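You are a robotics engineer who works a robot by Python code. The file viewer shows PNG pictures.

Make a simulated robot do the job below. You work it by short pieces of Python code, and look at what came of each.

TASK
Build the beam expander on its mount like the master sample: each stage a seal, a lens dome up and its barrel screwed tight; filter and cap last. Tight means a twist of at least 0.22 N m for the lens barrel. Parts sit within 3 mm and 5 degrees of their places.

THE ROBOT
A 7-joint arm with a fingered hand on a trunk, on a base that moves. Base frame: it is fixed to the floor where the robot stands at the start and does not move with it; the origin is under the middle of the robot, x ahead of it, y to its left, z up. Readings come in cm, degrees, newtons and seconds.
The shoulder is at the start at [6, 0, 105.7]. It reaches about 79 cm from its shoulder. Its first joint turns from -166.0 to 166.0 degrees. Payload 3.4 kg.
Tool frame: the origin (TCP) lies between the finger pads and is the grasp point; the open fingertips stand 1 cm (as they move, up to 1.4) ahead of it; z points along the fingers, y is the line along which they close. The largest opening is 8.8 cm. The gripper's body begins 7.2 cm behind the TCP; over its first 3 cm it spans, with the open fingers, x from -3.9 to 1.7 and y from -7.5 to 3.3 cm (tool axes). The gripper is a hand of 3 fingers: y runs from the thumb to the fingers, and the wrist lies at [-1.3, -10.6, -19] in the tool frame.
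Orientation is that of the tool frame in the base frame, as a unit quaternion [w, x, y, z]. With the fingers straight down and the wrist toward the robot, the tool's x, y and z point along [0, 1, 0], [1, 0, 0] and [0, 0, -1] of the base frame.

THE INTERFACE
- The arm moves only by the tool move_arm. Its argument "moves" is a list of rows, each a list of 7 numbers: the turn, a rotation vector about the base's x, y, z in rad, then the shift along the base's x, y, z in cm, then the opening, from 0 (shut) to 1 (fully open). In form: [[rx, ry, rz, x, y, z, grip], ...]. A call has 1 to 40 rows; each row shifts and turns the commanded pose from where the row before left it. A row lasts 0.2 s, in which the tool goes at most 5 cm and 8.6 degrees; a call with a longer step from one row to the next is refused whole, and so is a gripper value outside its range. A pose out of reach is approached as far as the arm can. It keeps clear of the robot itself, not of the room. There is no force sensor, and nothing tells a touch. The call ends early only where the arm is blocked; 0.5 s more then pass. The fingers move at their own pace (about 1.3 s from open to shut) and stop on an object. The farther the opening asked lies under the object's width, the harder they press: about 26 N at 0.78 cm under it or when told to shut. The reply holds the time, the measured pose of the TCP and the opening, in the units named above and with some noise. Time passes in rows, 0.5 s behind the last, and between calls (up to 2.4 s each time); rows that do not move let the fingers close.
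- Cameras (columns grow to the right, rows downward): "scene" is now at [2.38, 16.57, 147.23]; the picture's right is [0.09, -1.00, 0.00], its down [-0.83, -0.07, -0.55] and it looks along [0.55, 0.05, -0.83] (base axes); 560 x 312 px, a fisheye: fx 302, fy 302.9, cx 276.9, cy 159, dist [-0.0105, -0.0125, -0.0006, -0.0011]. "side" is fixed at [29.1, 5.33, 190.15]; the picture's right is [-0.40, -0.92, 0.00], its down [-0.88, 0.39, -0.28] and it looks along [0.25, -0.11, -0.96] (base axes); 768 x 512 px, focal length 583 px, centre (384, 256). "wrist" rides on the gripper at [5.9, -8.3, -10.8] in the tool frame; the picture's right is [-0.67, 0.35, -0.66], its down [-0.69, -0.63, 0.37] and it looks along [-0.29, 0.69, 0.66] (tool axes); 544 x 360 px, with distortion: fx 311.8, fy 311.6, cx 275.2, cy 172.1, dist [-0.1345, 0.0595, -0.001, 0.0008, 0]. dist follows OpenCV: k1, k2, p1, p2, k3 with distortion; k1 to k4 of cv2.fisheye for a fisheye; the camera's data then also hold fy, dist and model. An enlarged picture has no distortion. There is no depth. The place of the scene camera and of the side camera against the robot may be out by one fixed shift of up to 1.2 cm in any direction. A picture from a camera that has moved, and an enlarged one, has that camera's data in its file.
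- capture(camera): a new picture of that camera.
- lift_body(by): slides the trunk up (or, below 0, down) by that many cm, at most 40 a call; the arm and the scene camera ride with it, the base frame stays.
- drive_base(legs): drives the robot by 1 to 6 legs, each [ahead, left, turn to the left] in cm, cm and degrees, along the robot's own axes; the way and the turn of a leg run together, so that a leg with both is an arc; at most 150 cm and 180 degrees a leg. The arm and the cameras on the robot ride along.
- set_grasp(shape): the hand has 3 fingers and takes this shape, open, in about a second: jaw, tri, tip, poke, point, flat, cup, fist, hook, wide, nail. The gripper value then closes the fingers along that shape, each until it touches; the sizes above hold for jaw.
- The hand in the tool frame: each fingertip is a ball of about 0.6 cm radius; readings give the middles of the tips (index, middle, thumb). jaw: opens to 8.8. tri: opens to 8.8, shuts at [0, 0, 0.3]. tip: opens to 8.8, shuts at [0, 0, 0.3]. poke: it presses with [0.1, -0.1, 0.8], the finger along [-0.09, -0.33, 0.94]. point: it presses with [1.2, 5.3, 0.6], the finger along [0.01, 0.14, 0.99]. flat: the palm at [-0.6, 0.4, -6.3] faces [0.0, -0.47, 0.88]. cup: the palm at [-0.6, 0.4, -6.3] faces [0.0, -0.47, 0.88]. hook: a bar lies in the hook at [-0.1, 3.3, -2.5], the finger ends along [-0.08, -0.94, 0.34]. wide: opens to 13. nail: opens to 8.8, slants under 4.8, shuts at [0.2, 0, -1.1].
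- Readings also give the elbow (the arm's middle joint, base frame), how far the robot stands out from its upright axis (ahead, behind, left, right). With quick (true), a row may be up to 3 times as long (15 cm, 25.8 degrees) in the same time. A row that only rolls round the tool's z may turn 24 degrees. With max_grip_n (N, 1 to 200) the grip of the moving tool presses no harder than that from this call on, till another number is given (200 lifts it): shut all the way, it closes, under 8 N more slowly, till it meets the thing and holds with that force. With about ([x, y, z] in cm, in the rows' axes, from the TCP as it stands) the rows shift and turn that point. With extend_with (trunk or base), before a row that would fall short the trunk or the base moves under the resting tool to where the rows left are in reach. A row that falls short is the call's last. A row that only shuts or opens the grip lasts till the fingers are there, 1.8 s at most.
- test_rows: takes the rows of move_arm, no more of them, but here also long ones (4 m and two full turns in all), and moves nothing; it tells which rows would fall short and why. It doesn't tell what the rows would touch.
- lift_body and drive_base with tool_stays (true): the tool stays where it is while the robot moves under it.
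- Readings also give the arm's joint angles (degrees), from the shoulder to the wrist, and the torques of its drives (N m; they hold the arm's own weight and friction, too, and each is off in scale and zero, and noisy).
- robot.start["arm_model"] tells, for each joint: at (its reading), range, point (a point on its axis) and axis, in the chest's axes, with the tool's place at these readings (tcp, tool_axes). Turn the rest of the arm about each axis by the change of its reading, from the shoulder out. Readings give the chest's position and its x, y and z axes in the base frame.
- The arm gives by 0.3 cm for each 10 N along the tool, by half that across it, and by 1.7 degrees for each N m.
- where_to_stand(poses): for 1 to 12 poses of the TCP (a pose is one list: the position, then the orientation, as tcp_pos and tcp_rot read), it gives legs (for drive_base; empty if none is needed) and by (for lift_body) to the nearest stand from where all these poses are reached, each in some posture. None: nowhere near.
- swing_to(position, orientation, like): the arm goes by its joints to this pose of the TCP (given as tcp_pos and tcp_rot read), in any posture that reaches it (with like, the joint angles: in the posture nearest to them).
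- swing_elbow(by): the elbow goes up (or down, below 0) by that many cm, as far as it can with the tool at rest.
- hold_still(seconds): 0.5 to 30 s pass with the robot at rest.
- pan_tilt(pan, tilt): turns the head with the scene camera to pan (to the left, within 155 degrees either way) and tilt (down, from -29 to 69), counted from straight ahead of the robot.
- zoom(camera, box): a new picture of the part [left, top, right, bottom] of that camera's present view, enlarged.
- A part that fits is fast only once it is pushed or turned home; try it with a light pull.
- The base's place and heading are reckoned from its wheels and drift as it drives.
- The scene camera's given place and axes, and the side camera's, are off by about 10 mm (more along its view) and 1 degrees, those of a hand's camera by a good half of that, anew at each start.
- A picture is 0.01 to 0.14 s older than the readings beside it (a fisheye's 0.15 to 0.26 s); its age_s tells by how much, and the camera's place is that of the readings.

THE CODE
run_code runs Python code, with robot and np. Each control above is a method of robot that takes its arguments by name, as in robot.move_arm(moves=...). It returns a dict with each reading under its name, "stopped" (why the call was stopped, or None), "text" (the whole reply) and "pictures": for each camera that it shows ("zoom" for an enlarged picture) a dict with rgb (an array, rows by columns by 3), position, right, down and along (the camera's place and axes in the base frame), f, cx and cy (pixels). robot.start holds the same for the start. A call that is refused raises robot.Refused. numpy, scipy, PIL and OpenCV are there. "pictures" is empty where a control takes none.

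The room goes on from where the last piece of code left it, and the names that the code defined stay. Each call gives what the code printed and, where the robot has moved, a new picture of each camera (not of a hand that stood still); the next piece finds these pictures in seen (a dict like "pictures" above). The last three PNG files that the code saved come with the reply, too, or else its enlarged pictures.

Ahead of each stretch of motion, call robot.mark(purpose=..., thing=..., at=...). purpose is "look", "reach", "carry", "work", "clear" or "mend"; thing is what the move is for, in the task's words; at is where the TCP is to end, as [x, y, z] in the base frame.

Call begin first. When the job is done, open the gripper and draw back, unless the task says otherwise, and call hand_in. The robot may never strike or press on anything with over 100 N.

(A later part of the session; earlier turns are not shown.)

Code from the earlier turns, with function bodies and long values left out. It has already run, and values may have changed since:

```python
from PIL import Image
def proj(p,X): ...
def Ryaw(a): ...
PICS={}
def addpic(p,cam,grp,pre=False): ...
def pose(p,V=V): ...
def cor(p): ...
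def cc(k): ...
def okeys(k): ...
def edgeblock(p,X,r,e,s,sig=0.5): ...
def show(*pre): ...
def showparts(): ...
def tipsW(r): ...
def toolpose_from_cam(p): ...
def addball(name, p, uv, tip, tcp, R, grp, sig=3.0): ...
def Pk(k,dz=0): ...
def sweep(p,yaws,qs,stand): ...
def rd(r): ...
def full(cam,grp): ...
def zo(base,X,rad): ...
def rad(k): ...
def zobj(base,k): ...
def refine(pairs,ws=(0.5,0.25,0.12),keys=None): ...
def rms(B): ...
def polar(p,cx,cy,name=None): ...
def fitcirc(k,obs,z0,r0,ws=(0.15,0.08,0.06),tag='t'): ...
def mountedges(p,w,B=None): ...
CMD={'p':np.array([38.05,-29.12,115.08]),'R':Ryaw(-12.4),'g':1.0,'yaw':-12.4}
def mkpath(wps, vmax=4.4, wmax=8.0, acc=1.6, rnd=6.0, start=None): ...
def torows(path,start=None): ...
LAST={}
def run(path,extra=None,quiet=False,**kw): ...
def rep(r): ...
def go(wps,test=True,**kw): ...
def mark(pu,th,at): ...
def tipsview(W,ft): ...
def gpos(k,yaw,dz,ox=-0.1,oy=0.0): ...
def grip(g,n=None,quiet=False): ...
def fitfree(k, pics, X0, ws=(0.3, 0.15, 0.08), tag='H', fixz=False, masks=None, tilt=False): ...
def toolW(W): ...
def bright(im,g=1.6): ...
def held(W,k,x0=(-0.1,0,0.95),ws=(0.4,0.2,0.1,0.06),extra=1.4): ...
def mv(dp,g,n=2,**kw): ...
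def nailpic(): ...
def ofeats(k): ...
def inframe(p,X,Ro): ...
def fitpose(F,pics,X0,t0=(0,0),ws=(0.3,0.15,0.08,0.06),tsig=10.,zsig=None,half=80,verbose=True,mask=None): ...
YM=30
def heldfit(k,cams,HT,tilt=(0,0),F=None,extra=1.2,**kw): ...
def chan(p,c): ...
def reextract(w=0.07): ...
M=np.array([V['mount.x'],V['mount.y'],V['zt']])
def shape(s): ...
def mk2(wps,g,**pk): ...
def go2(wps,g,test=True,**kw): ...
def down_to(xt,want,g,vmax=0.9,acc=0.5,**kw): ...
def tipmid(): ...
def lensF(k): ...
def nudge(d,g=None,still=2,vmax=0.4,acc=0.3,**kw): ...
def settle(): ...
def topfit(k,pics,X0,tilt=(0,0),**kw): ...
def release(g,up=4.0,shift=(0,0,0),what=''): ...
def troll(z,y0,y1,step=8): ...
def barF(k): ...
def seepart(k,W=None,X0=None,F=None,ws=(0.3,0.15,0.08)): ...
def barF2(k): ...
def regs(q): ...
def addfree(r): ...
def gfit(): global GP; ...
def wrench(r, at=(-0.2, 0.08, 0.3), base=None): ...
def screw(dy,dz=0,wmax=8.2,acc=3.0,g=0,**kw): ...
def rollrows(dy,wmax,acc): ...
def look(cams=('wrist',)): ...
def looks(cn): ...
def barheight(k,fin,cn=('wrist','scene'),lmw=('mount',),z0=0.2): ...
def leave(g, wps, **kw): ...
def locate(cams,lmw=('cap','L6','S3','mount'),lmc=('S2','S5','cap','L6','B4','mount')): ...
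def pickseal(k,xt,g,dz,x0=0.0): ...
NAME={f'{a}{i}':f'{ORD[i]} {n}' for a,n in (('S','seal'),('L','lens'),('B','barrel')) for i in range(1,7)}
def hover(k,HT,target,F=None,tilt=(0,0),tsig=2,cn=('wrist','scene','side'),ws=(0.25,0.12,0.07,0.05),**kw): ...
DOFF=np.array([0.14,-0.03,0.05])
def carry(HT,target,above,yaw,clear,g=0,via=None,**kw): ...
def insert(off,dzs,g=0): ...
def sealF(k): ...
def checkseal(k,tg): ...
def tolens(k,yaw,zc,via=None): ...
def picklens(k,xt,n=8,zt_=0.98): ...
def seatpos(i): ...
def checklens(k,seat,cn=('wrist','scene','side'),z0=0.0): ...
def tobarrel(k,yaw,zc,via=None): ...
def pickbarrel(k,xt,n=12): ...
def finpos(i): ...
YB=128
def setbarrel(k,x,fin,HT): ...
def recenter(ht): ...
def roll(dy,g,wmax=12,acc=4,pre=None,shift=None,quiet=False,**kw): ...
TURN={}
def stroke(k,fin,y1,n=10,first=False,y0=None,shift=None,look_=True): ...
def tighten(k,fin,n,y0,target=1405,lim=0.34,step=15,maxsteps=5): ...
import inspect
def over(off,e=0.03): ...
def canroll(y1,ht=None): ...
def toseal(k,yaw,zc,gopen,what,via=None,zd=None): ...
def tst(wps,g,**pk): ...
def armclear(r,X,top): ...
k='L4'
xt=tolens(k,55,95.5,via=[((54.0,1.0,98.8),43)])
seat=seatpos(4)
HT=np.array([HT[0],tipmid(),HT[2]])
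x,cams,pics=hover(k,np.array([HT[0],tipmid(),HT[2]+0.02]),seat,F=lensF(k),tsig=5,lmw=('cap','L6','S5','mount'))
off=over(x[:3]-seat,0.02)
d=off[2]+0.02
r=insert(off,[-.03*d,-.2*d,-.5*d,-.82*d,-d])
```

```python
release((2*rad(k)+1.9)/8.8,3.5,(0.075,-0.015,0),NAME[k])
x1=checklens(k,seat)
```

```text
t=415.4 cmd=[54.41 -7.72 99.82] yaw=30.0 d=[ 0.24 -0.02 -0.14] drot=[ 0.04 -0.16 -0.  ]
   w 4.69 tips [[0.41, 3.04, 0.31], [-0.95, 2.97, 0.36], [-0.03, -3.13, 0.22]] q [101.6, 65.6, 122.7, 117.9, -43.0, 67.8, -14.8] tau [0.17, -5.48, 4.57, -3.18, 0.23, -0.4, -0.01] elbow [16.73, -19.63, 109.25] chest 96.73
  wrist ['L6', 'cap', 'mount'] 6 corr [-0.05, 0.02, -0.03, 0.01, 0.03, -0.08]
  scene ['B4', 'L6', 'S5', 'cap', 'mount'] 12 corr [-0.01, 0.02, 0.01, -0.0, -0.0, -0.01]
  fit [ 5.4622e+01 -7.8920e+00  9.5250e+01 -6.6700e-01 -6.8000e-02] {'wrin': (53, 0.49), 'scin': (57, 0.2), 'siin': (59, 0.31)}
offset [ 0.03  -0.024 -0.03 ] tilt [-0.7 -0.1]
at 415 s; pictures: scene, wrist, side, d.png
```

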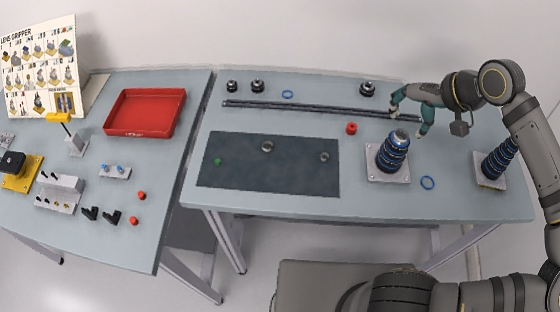

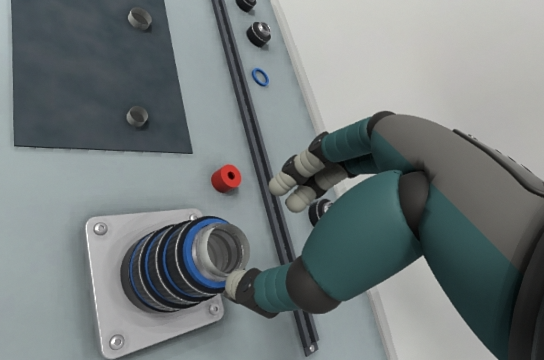

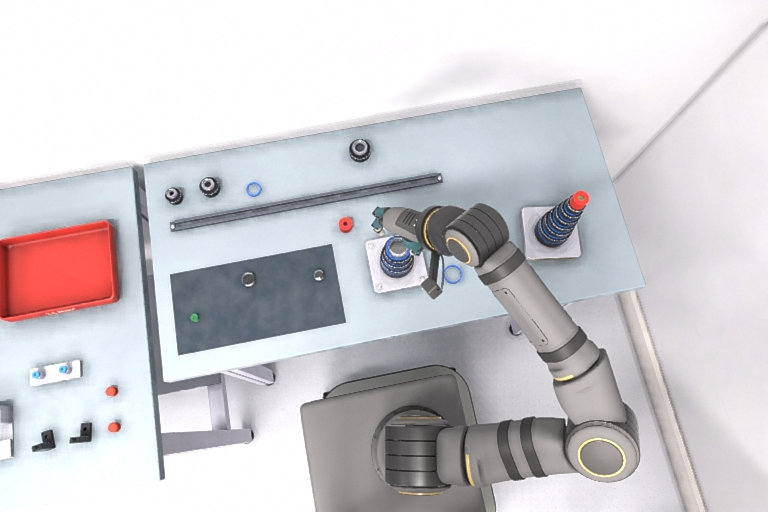

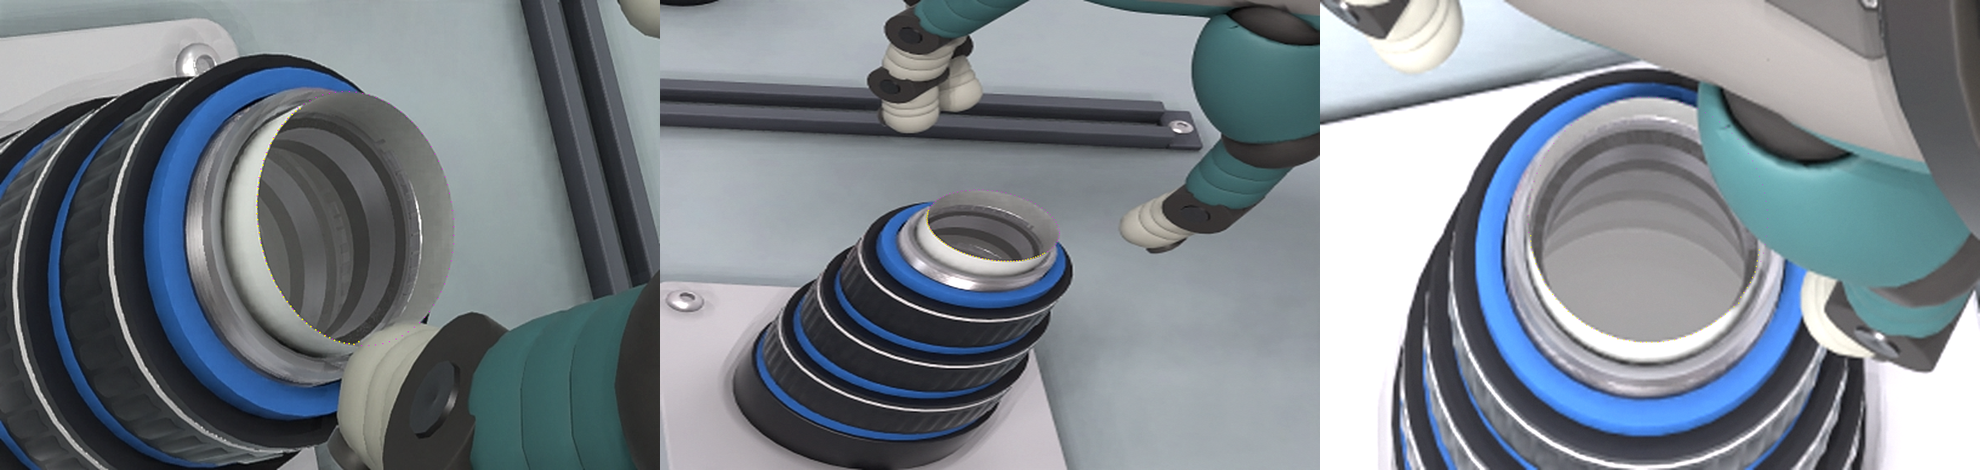

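```python
k='B4'
xt=tobarrel(k,40,96.0,via=[((66,-9,99.8),35)])
print(armclear(LAST['r'],M,96.2)[1])
```

```text
t=418.4 cmd=[ 77.55 -10.19  89.41] yaw=40.0 d=[ 0.22 -0.08 -0.2 ] drot=[-0.21  0.1   0.2 ]
   w 5.33 tips [[0.52, 3.24, 0.37], [-0.93, 3.28, 0.25], [-0.04, -3.43, 0.24]] q [45.9, 73.8, 89.0, 62.0, -52.7, 66.9, -39.4] tau [-0.01, -11.89, 5.35, -1.55, 0.34, -0.29, 0.01] elbow [39.48, -16.78, 103.8] chest 96.51
  fit [ 7.7943e+01 -1.0365e+01  8.5023e+01 -5.0000e-03  1.0000e-03] {'wron': (52, 0.09), 'wrwl': (47, 0.09), 'wrtop': (28, 0.1)}
B4 seen-model [ 0.15 -0.01 -0.09] in tool [-0.112 -0.03   4.202]
[32.6, 27.4, 19.1, 16.0, 15.3, 21.6, 21.4]
at 418 s; pictures: scene, wrist, side, d.png
```

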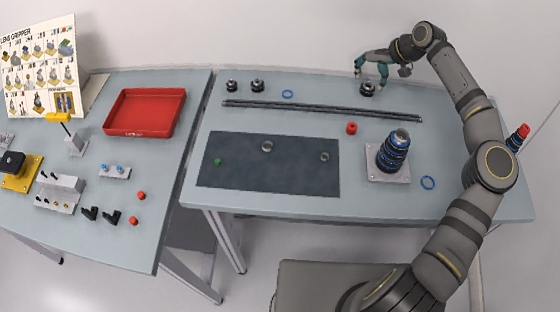

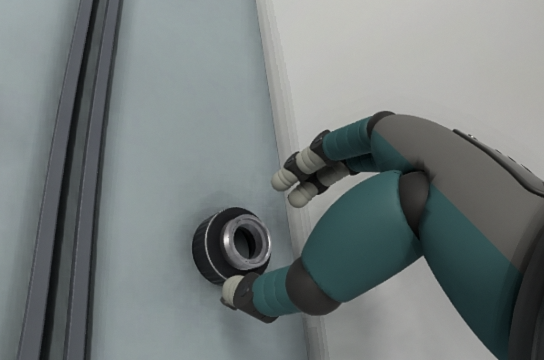

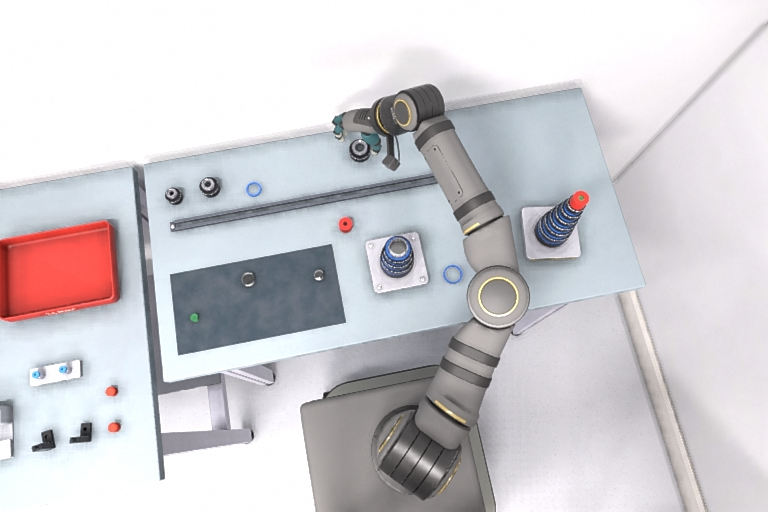

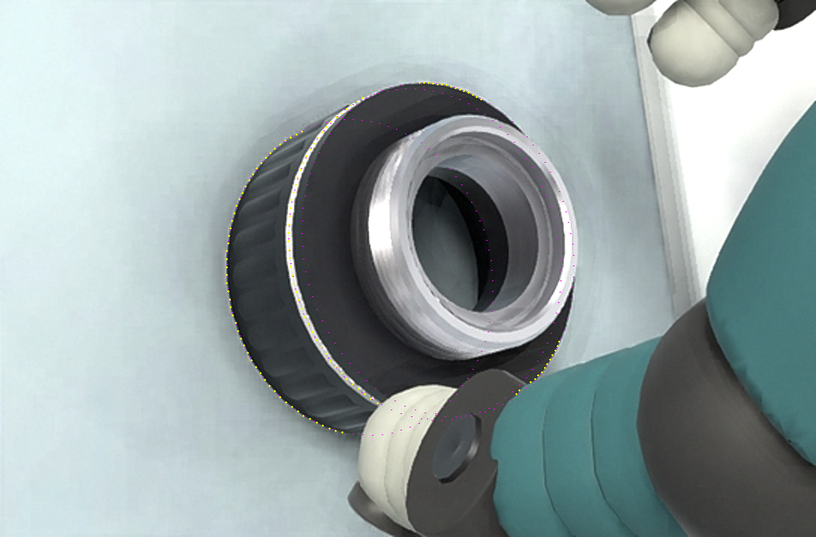

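```python
HT=pickbarrel(k,xt)
fin=finpos(4); mark('carry',NAME[k],fin+[0,0,1.6])
hov=fin+[0,0,1.7]-Ryaw(YB)@HT-DOFF; z=hov[2]+2.0
r=go2([((CMD['p'][0]-2,CMD['p'][1],z-6),CMD['yaw']+2),((66,-9,z),CMD['yaw']+35),((hov[0],hov[1],z),YB),(hov,YB)],0,vmax=4.0,acc=1.3,rnd=3); settle()
x,cams,pics=hover(k,HT,fin,F=barF(k),tsig=3,cn=('wrist','scene'),lmw=('S5','mount'),lmc=('S5','cap','L6','S6','L5','mount'))
```

```text
t=419.7 cmd=[ 77.49 -10.17  86.51] yaw=40.0 d=[ 0.29  0.06 -0.08] drot=[-0.21  0.1   0.2 ]
   w 5.33 tips [[0.52, 3.24, 0.37], [-0.93, 3.28, 0.25], [-0.04, -3.43, 0.24]] q [47.1, 75.8, 87.0, 65.0, -53.4, 63.4, -39.6] tau [-0.08, -11.24, 5.37, -1.19, 0.28, -0.42, 0.01] elbow [39.4, -17.83, 102.75] chest 96.51
t=421.1 cmd=[ 77.49 -10.17  86.51] yaw=40.0 d=[ 0.29  0.07 -0.06] drot=[-0.21  0.1   0.2 ]
   w 3.52 tips [[0.5, 2.28, 0.3], [-0.85, 2.38, 0.32], [0.01, -2.47, 0.2]] q [47.1, 75.8, 87.0, 65.0, -53.4, 63.4, -39.6] tau [0.24, -11.65, 5.53, -1.18, 0.35, -0.36, 0.04] elbow [39.4, -17.83, 102.75] chest 96.51
  fit [ 7.7974e+01 -1.0320e+01  8.5006e+01 -2.0000e-03  1.3000e-02] {'wron': (39, 0.16), 'wrwl': (37, 0.21), 'wrtop': (15, 0.16)}
B4 seen-model [ 0.13  0.02 -0.07] in tool [-0.236  0.085  1.366]
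t=424.8 cmd=[54.32 -8.05 98.02] yaw=128.0 d=[ 0.27  0.03 -0.06] drot=[0.32 0.11 0.28]
   w 3.3 tips [[0.49, 2.18, 0.37], [-1.0, 2.36, 0.26], [0.04, -2.42, 0.24]] q [65.0, 59.5, 96.9, 84.1, -24.1, 113.4, -106.9] tau [0.13, -8.0, 4.79, -2.12, 0.34, 0.11, 0.08] elbow [31.48, -18.46, 110.18] chest 96.8
t=425.3 cmd=[54.32 -8.05 98.02] yaw=128.0 d=[ 0.28  0.02 -0.05] drot=[0.22 0.07 0.17]
   w 3.3 tips [[0.49, 2.18, 0.37], [-1.0, 2.36, 0.26], [0.04, -2.42, 0.24]] q [65.0, 59.5, 96.9, 84.1, -24.1, 113.4, -106.8] tau [0.04, -8.5, 4.85, -2.43, 0.4, 0.19, 0.07] elbow [31.48, -18.46, 110.18] chest 96.8
  wrist ['S5', 'mount'] 5 corr [0.03, 0.03, 0.01, 0.08, -0.01, 0.12]
  scene ['L5', 'L6', 'S5', 'S6', 'cap', 'mount'] 17 corr [-0.0, 0.01, 0.01, -0.0, 0.01, -0.01]
  fit [54.733 -7.861 96.612  0.585 -0.485] {'wron': (35, 0.14), 'wrwl': (35, 0.08), 'wrtop': (18, 0.34), 'scon': (32, 0.14), 'scwl': (29, 0.07), 'sctop': (15, 0.09)}
offset [0.141 0.007 1.607] tilt [ 0.58 -0.48] in tool [-0.278  0.012  1.363]
at 425 s; pictures: scene, wrist, side, d.png
```

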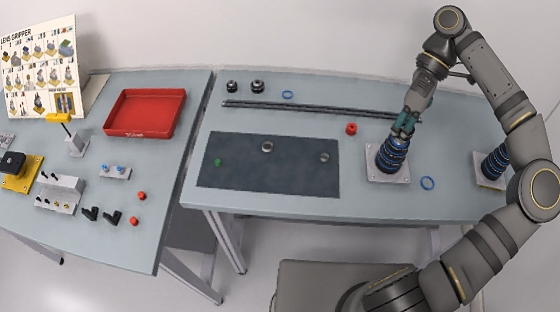

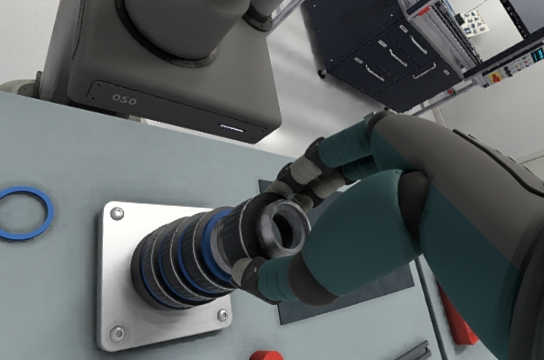

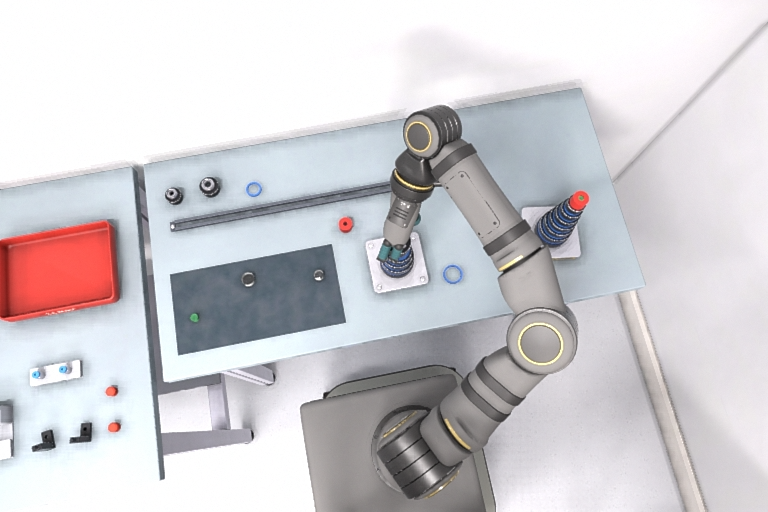

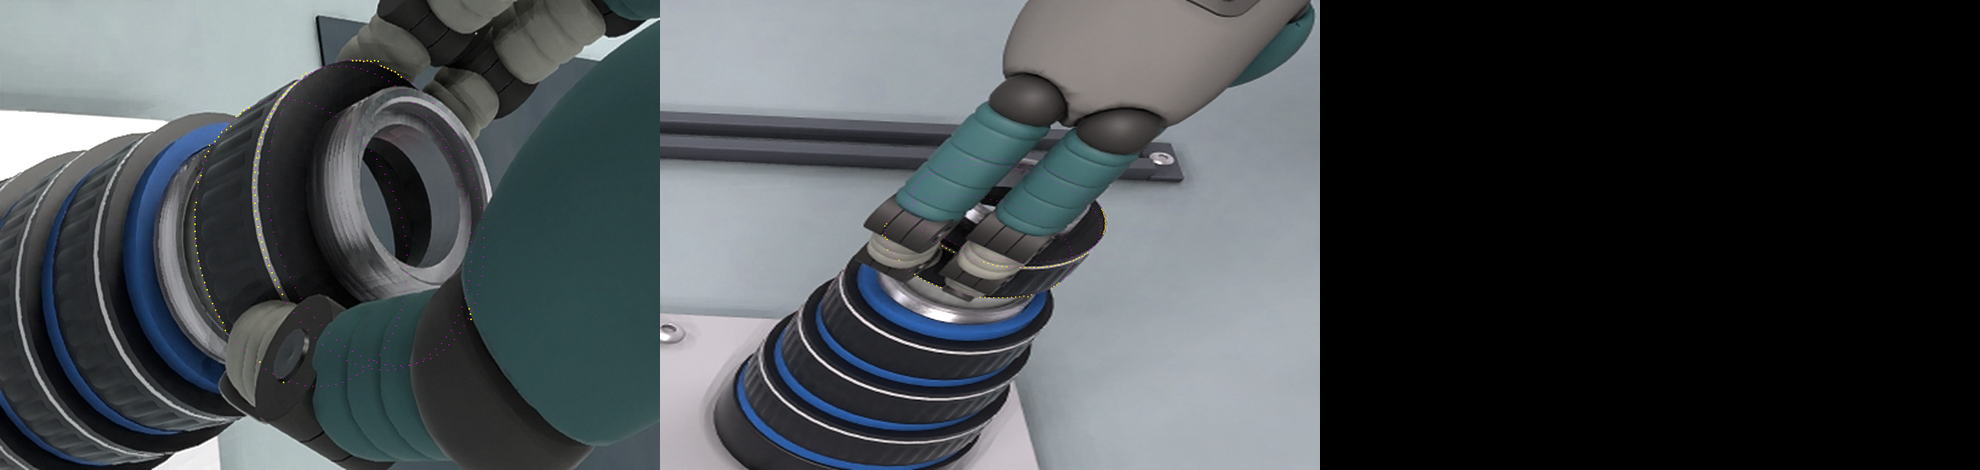

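```python
HT=np.array([-0.278,0.012,1.363])
locate.__defaults__=(('cap','L6','S3','mount'),('S5','cap','L6','S6','L5','mount'))
x,ht=setbarrel(k,x,fin,HT)
for y in (-185,-175,-165): print(y,canroll(y,ht).split('\n')[0])
```

```text
t=426.6 cmd=[54.18 -8.06 96.49] yaw=128.0 d=[ 0.14 -0.04  0.12] drot=[0.22 0.07 0.17]
   w 3.3 tips [[0.49, 2.18, 0.37], [-1.0, 2.36, 0.26], [0.04, -2.42, 0.24]] q [66.0, 60.4, 96.3, 86.5, -25.0, 111.5, -107.4] tau [0.08, -7.27, 3.46, -1.38, 0.02, 0.15, 0.03] elbow [31.3, -18.81, 110.05] chest 96.81
   force [0.8 0.8 5.2] moment [-0.05 -0.01 -0.01] sd 0.04
t=427.1 cmd=[54.18 -8.06 96.49] yaw=128.0 d=[ 0.15 -0.03  0.11] drot=[ 0.25 -0.03  0.17]
   w 3.3 tips [[0.49, 2.18, 0.37], [-1.0, 2.36, 0.26], [0.04, -2.42, 0.24]] q [66.0, 60.4, 96.3, 86.5, -25.0, 111.5, -107.4] tau [0.16, -7.7, 3.79, -1.49, 0.04, 0.12, 0.05] elbow [31.3, -18.81, 110.05] chest 96.81
  wrist ['S5', 'mount'] 5 corr [0.02, 0.08, 0.01, 0.15, -0.0, 0.1]
  scene ['L5', 'L6', 'S5', 'S6', 'cap', 'mount'] 17 corr [-0.0, 0.01, 0.01, -0.0, 0.01, -0.01]
  fit [54.582 -7.867 95.323 -0.211  0.315] {'wrwl': (36, 0.07), 'wrtop': (18, 0.33), 'scwl': (24, 0.07), 'sctop': (15, 0.07)}
offset [-0.01   0.001  0.318] tilt [-0.21  0.31] in tool [-0.265 -0.009  1.293]
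-185 every row is in reach
-175 every row is in reach
-165 every row is in reach
at 427 s; pictures: scene, wrist, side, d.png
```

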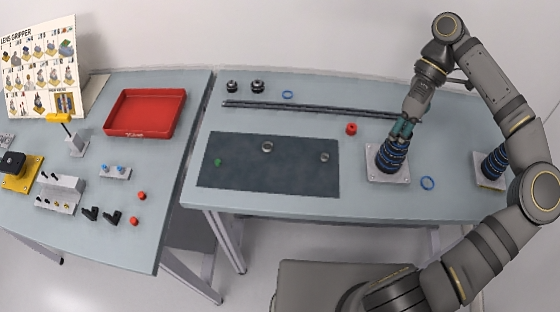

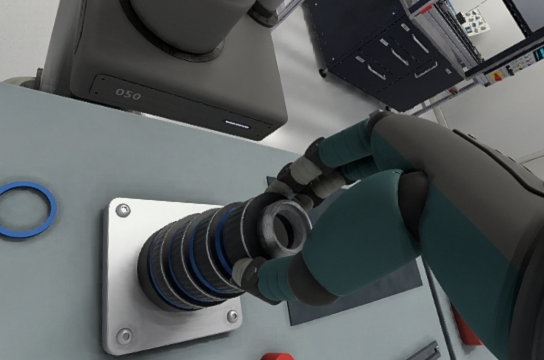

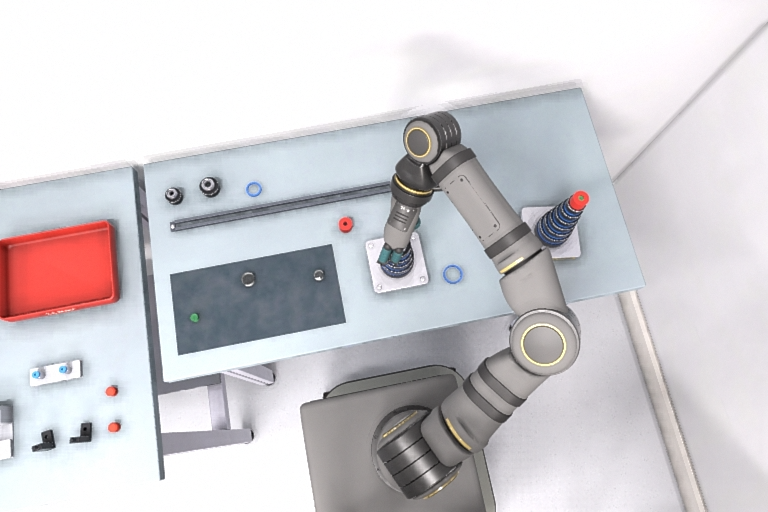

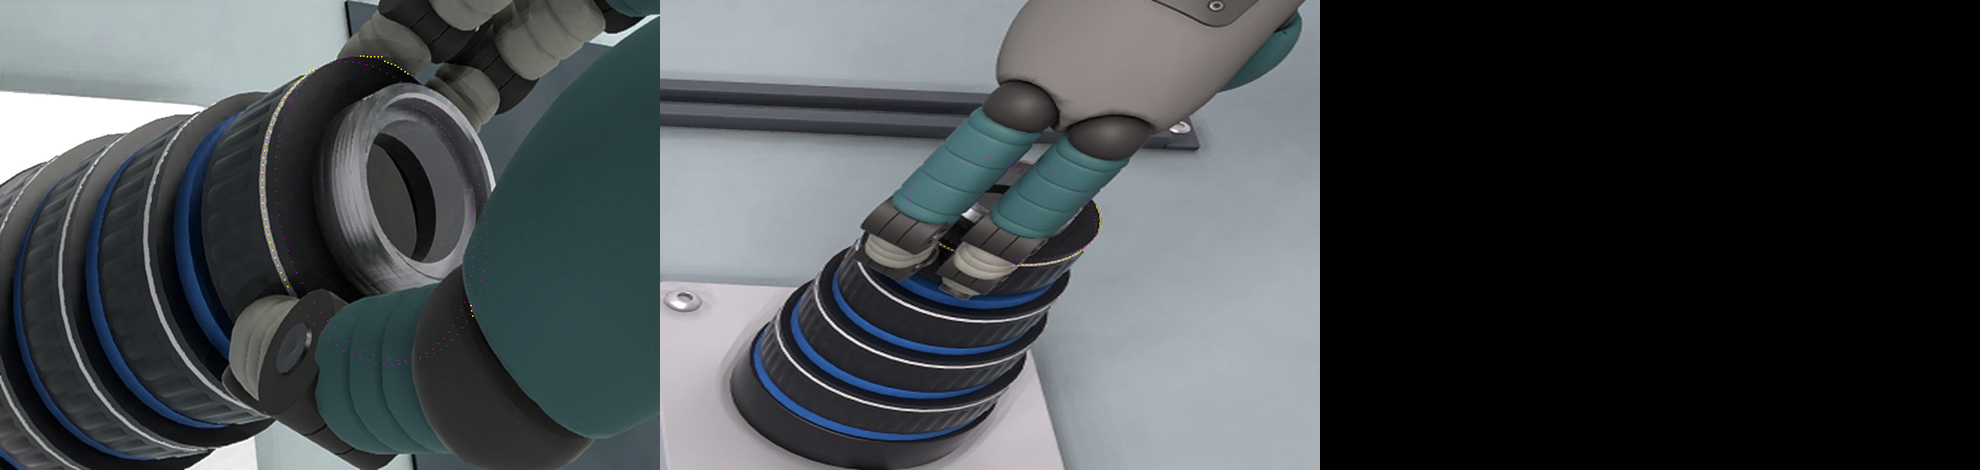

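```python
mark('work',NAME[k],fin+[0,0,1.4])
w,h=stroke(k,fin,-180,first=True,shift=recenter(ht))
assert 0.15<h<0.32
for i in range(3):
    w,h=stroke(k,fin,-180,y0=125,n=11)
    if w[5]>0.2: break
```

```text
axis shift [ 0.05  0.09 -0.  ]
t=433.3 cmd=[54.43 -8.07 96.49] yaw=-180.0 d=[ 0.27 -0.04 -0.02] drot=[-0.32 -0.    0.4 ]
   w 3.31 tips [[0.63, 2.19, 0.39], [-0.9, 2.33, 0.28], [0.14, -2.35, 0.21]] q [133.9, -32.4, 116.0, 85.8, 9.0, 111.3, 145.7] tau [0.08, 6.74, -2.87, -3.89, 0.19, 0.61, 0.03] elbow [37.74, 8.12, 117.92] chest 96.59
   force [-1.6  0.2  0.6] moment [-0.02 -0.02  0.08] sd 0.04
turned 308.0
  wrist ['S5', 'mount'] 5 corr [0.01, 0.04, -0.05, 0.09, -0.11, 0.08]
   wrist height above final 0.272 {'H:wl@847': 0.32}
  back q [65.4, 69.6, 104.2, 87.6, -31.5, 113.5, -97.7]
t=446.7 cmd=[54.43 -8.07 96.49] yaw=-180.0 d=[ 0.23 -0.05 -0.1 ] drot=[-0.41  0.08 -0.32]
   w 3.16 tips [[0.48, 2.22, 0.34], [-0.82, 2.31, 0.43], [0.13, -2.4, 0.31]] q [133.6, -33.3, 115.0, 85.8, 9.8, 111.4, 145.5] tau [-1.5, 7.32, -2.31, -4.36, 0.5, 0.18, -0.05] elbow [38.16, 8.7, 117.61] chest 96.67
   force [-2.4 -2.6  0.7] moment [-0.03  0.02 -0.02] sd 0.04
turned 613.0
  wrist ['S5', 'mount'] 5 corr [-0.03, 0.0, -0.06, 0.02, -0.04, 0.04]
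   wrist height above final 0.19 {'H:wl@851': 0.1}
  back q [65.6, 68.7, 103.4, 87.5, -30.8, 113.0, -98.3]
t=460.7 cmd=[54.43 -8.07 96.49] yaw=-180.0 d=[ 0.14  0.09 -0.15] drot=[ 0.    0.   -0.16]
   w 3.22 tips [[0.56, 2.24, 0.29], [-0.84, 2.26, 0.32], [0.09, -2.35, 0.28]] q [133.4, -33.3, 114.7, 86.1, 10.1, 111.3, 145.2] tau [-0.65, 7.14, -2.7, -4.86, 0.35, 0.44, 0.0] elbow [38.12, 8.45, 117.51] chest 96.65
   force [-2.2 -2.3 -1.3] moment [-0.05  0.    0.04] sd 0.04
turned 918.0
  wrist ['S5', 'mount'] 5 corr [-0.09, 0.03, -0.04, 0.06, 0.01, 0.16]
   wrist height above final 0.067 {'H:wl@855': 0.43}
  back q [65.4, 68.7, 103.5, 87.3, -31.0, 113.2, -98.2]
t=474.4 cmd=[54.43 -8.07 96.49] yaw=-180.0 d=[ 0.05 -0.05 -0.11] drot=[-0.24  0.08 -0.  ]
   w 3.3 tips [[0.46, 2.13, 0.34], [-0.92, 2.23, 0.39], [0.15, -2.51, 0.21]] q [133.7, -32.7, 115.4, 86.1, 9.3, 111.2, 145.7] tau [-1.31, 7.48, -2.77, -5.47, 0.5, 0.33, -0.05] elbow [38.0, 8.29, 117.7] chest 96.62
   force [-2.6 -3.8 -2.8] moment [-0.03 -0.    0.01] sd 0.04
turned 1223.0
  wrist ['S5', 'mount'] 5 corr [-0.04, -0.01, -0.01, -0.02, 0.02, 0.11]
   wrist height above final 0.016 {'H:wl@859': 0.16}
at 474 s; pictures: scene, wrist, side, d.png
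```

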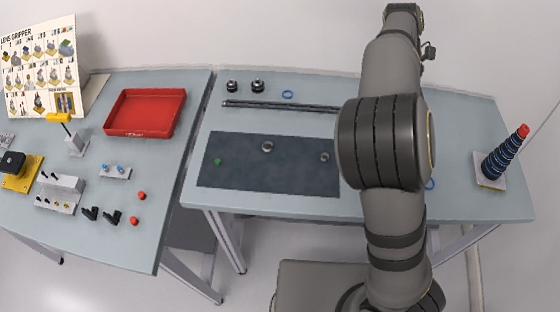

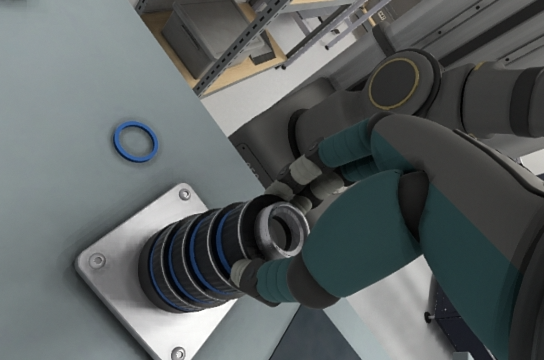

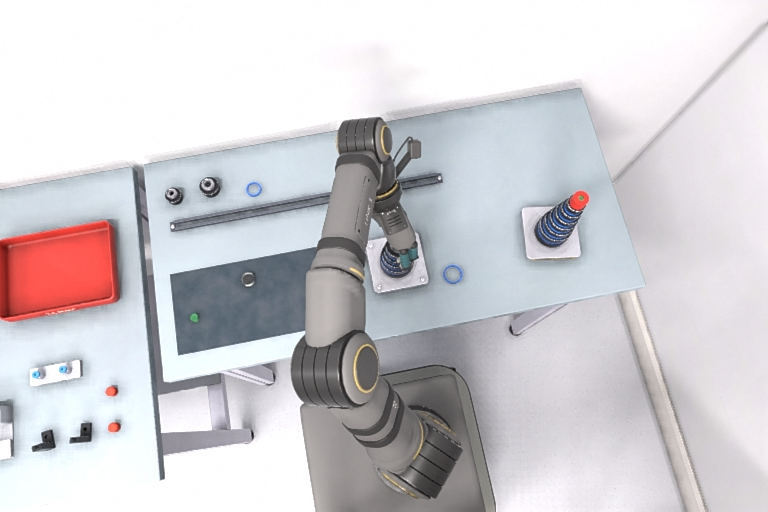

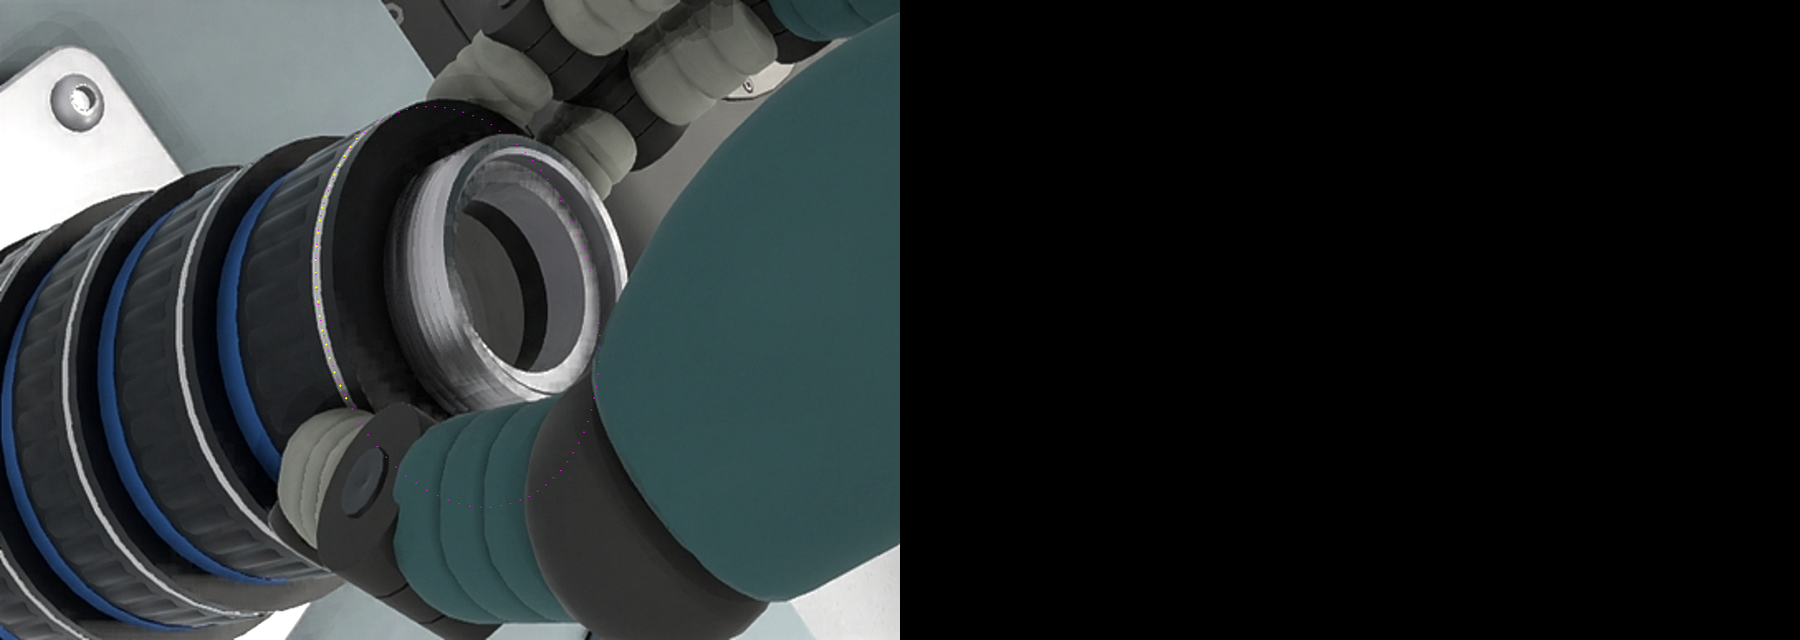

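```python
w,h=tighten(k,fin,21,123,target=1425)
```

```text
back q [66.0, 69.8, 104.6, 87.7, -31.2, 112.7, -95.8]
t=486.0 cmd=[54.7  -7.77 96.49] yaw=-79.0 d=[ 0.39  0.04 -0.1 ] drot=[-0.22 -0.14  0.48]
   w 2.95 tips [[0.61, 2.06, 0.38], [-0.92, 2.39, 0.48], [-0.2, -2.22, 0.22]] q [116.4, 18.1, 135.9, 122.7, -52.0, 75.7, 102.9] tau [0.3, 1.21, 0.51, -4.68, -0.17, 1.28, 0.08] elbow [21.7, -3.48, 122.4] chest 96.8
   force [-4.9 -1.1 -3. ] moment [-0.02 -0.02  0.24] sd 0.04
turned 1425.0
   force [-5.9 -1.3 -3.2] moment [-0.08 -0.    0.23] sd 0.04
   tau7 0.06 turned 1440.0
   force [-6.3 -0.9 -1.7] moment [ 0.01 -0.02  0.36] sd 0.04
   tau7 0.12 turned 1455.0
  wrist ['S5', 'mount'] 5 corr [0.04, -0.0, 0.02, -0.02, -0.04, 0.12]
  scene ['S5', 'cap', 'mount'] 7 corr [0.01, -0.01, 0.01, 0.01, 0.01, -0.02]
   wrist height above final -0.01 {'H:wl@867': 0.27}
   scene height above final -0.056 {'H:wl@868': 0.04}
at 489 s; pictures: scene, wrist, side, d.png
```

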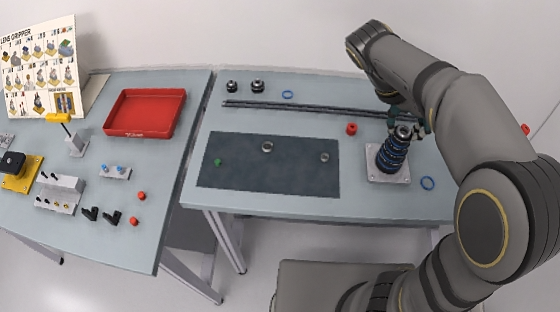

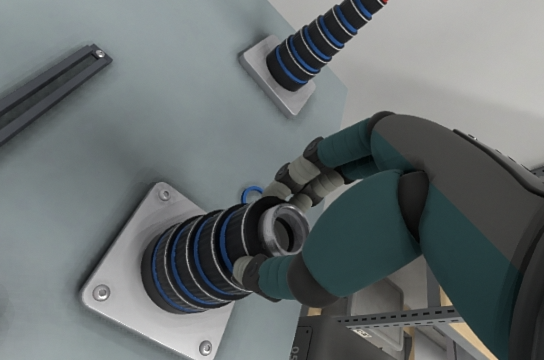

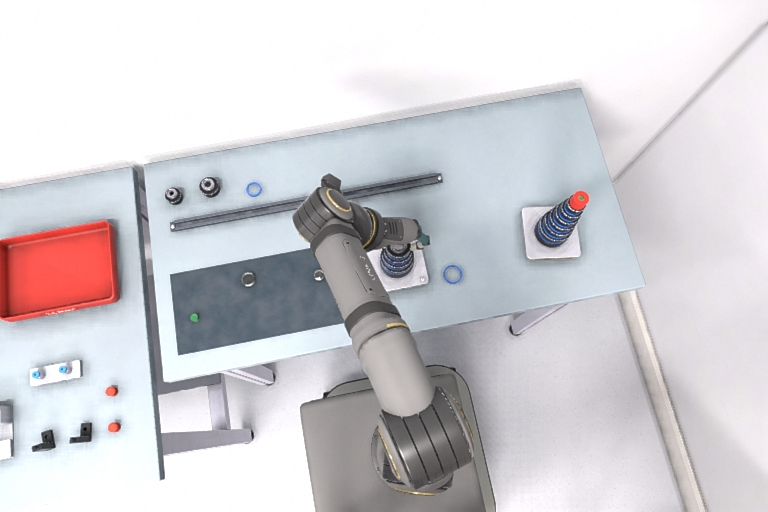

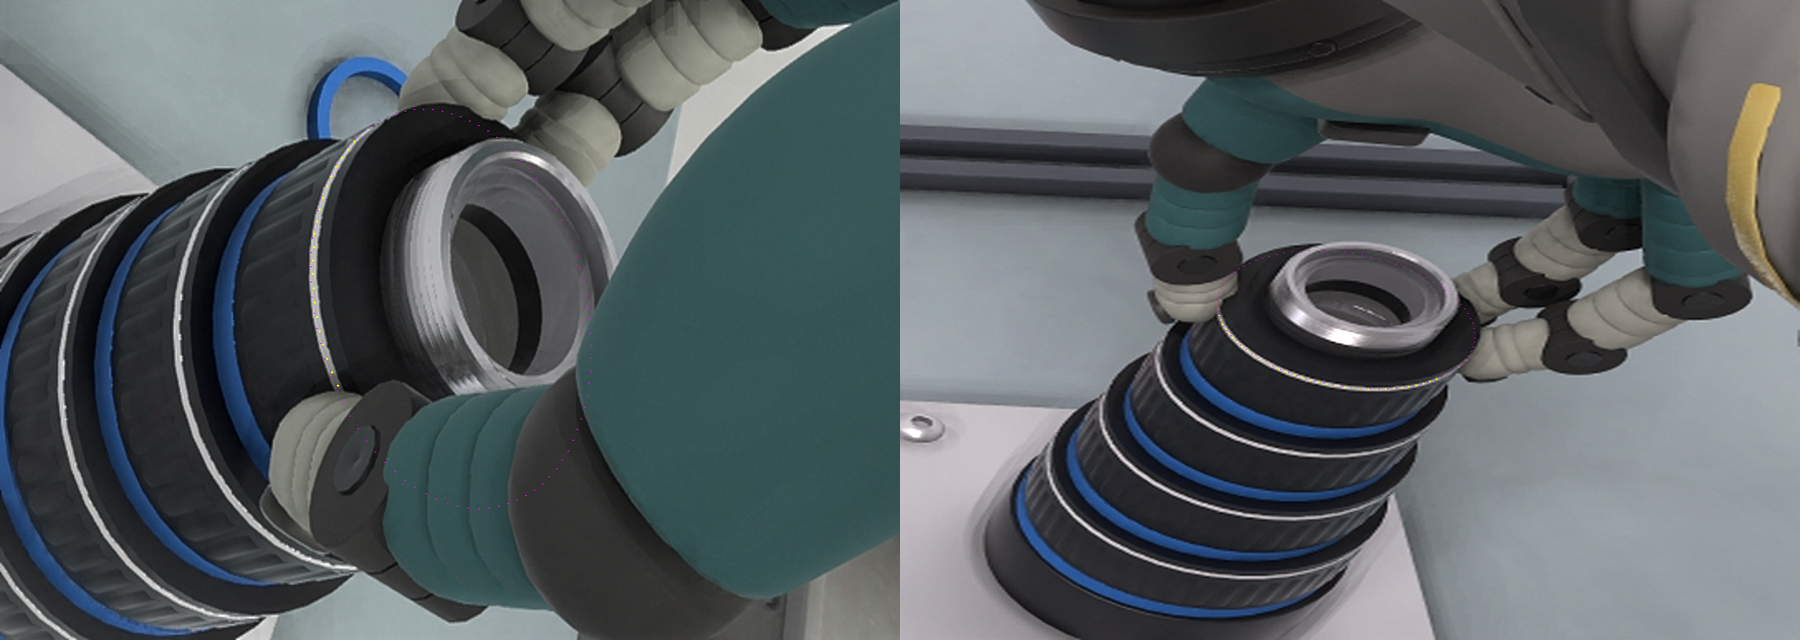

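```python
def tstep(k,step,fx):
    sh=Ryaw(CMD['yaw']-step/2)@np.array([-fx[0],-fx[1],0])*0.017
    r=roll(-step,0,wmax=6,acc=3,quiet=True,shift=sh); w=wrench(r); TURN[k]+=step; print('   tau7',r['joint torques'][6],'turned',TURN[k],r['fingertips']); return w
w=tstep(k,18,w)
r=settle(); w=wrench(r)
```

```text
force [-5.3 -2.3 -2.5] moment [-0.01 -0.01  0.33] sd 0.04
   tau7 0.13 turned 1473.0 [[0.6, 1.98, 0.28], [-0.83, 2.34, 0.29], [0.09, -2.29, 0.19]]
t=490.7 cmd=[54.74 -8.04 96.49] yaw=-127.0 d=[ 0.19 -0.02 -0.12] drot=[-0.51 -0.07  0.75]
   w 2.92 tips [[0.6, 1.98, 0.28], [-0.83, 2.34, 0.29], [0.09, -2.29, 0.19]] q [112.5, -12.4, 116.9, 102.8, -21.7, 89.6, 120.8] tau [-1.0, 4.11, -0.61, -4.43, 0.46, 1.13, 0.12] elbow [30.13, 6.53, 121.77] chest 96.77
   force [-4.8 -2.5 -2.2] moment [-0.06  0.    0.29] sd 0.04
at 491 s; pictures: scene, wrist, side
```

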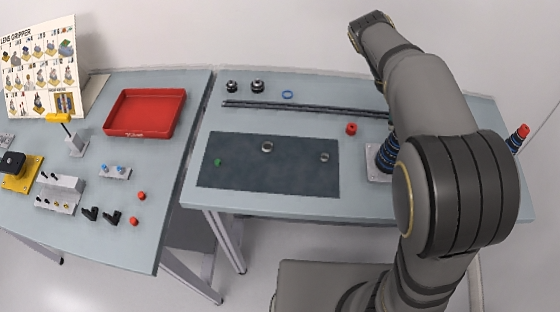

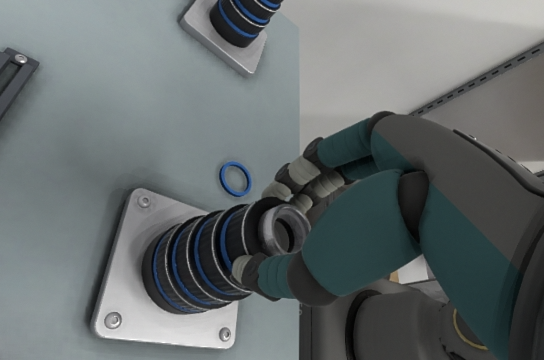

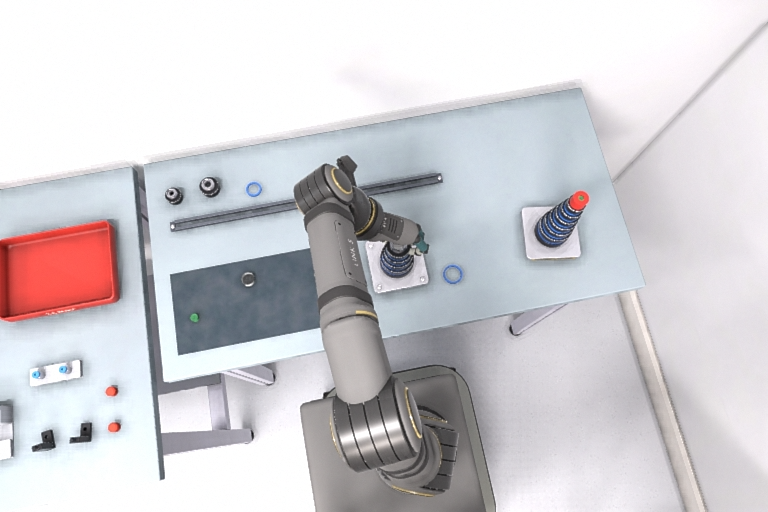

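```python
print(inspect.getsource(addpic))
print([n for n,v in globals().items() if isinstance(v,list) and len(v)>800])
from scipy.ndimage import map_coordinates
def knurl(p,k,fin,zs=(0.45,1.25),half=55):
    pos,Mc=pose(p); a0=np.degrees(np.arctan2(pos[1]-fin[1],pos[0]-fin[0]))
    A=np.arange(round(a0)-half,round(a0)+half,0.25); Zs=np.linspace(zs[0],zs[1],40)
    X=np.array([[fin[0]+rad(k)*np.cos(np.radians(a)),fin[1]+rad(k)*np.sin(np.radians(a)),fin[2]+z] for z in Zs for a in A])
    u=proj(cor(p),X); g=p['rgb'].astype(float).mean(2)
    im=map_coordinates(g,[u[:,1]-0.5,u[:,0]-0.5],order=1).reshape(len(Zs),len(A)); return A,im,a0
W=look(); locate([W],lmw=('S5','mount')); pz=zo(W,fin+[0,0,1.2],rad(k)+0.6)
A,im,a0=knurl(pz,k,fin); print(a0)
import matplotlib; matplotlib.use('Agg'); import matplotlib.pyplot as plt
```

```text
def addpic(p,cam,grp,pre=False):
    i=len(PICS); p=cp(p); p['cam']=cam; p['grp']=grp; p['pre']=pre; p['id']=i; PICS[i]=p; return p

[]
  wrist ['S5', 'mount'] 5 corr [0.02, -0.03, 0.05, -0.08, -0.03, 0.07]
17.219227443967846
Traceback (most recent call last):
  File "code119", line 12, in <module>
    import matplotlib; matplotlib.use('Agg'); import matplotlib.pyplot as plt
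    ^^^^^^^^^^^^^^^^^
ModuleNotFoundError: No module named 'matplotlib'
at 491 s; pictures: 1302_zoom.png, 1303_zoom.png, 1304_zoom.png
```

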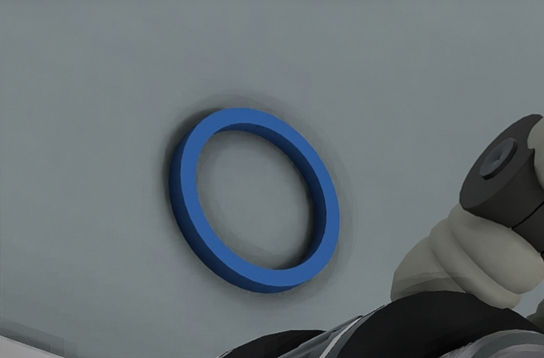

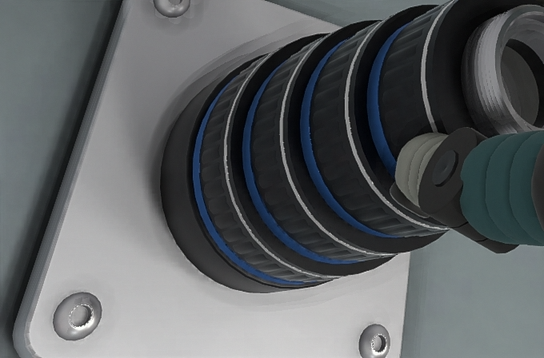

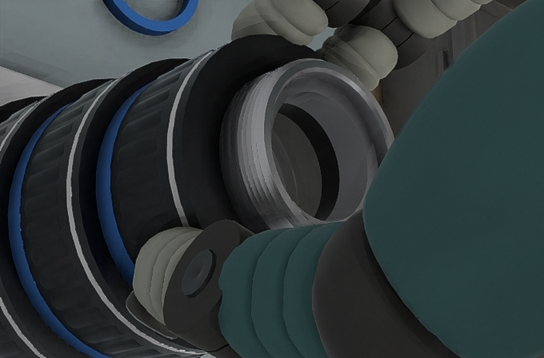

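```python
def showk(ps,k,fin,name='d.png'):
    rows=[]
    for p in ps:
        A,im,a0=knurl(p,k,fin,zs=(0.1,1.7),half=70); im=im[::-1]
        from scipy.ndimage import gaussian_filter1d as g1
        hp=im-g1(im,30,axis=1); s=hp[12:30].mean(0); m=(A>a0-55)&(A<a0+10)
        best=max(((abs(np.sum(s[m]*np.hanning(m.sum())*np.exp(1j*n*np.radians(A[m])))),n) for n in range(16,80)))
        ph={n:round(float(np.degrees(np.angle(np.sum(s[m]*np.hanning(m.sum())*np.exp(1j*n*np.radians(A[m])))))/n),2) for n in (best[1]-1,best[1],best[1]+1)}
        print(p['id'],'a0',round(a0,1),'best',best,ph)
        rows.append(np.clip(128+hp*25,0,255).astype('uint8'))
    im=np.vstack([np.kron(r_,np.ones((4,2),'uint8')) for r_ in rows]); Image.fromarray(im).save(name)
showk([PICS[859],PICS[867],pz],k,fin)
```

```text
859 a0 -36.3 best (np.float64(119.2254622752761), 33) {32: -3.37, 33: -5.29, 34: 3.46}
867 a0 34.8 best (np.float64(128.65781362807215), 35) {34: 2.69, 35: 2.72, 36: 2.75}
872 a0 17.2 best (np.float64(92.23080287135146), 29) {28: 0.56, 29: 0.12, 30: -0.38}
at 491 s; pictures: d.png
```

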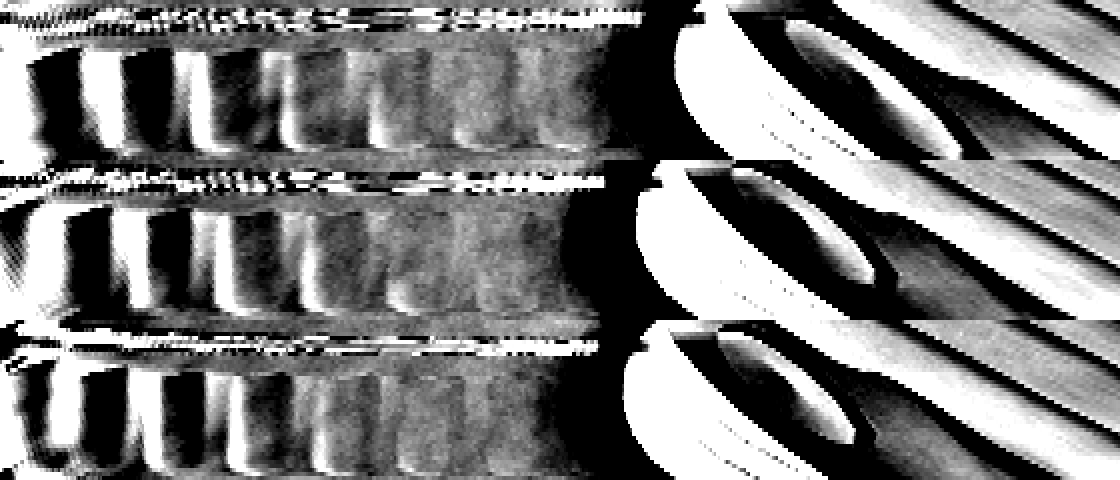

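```python
def tstep(k,step,fx,n=None):
    sh=Ryaw(CMD['yaw']-step/2)@np.array([-fx[0],-fx[1],0])*0.017
    r=roll(-step,0,wmax=6,acc=3,quiet=True,shift=sh,**({} if n is None else {'max_grip_n':n})); w=wrench(r); TURN[k]+=step; print('   tau7',r['joint torques'][6],'turned',TURN[k],r['fingertips']); return w
def kpic(k,fin):
    W=look(); locate([W],lmw=('S5','cap','mount')); return zo(W,fin+[0,0,1.2],rad(k)+0.6)
w=tstep(k,21,w,n=26)
pz2=kpic(k,fin); showk([PICS[867],pz,pz2],k,fin)
```

```text
force [-7.6 -1.7 -2.5] moment [-0.04 -0.01  0.39] sd 0.04
   tau7 0.1 turned 1494.0 [[0.68, 1.87, 0.29], [-0.83, 2.34, 0.29], [-0.15, -2.35, 0.21]]
  wrist ['S5', 'mount'] 5 corr [-0.11, -0.03, 0.03, -0.02, 0.09, 0.08]
867 a0 34.8 best (np.float64(128.65781362807215), 35) {34: 2.69, 35: 2.72, 36: 2.75}
872 a0 17.2 best (np.float64(92.23080287135146), 29) {28: 0.56, 29: 0.12, 30: -0.38}
876 a0 -4.7 best (np.float64(117.41615550632874), 32) {31: 4.67, 32: 3.42, 33: 2.22}
at 492 s; pictures: scene, wrist, side, d.png
```

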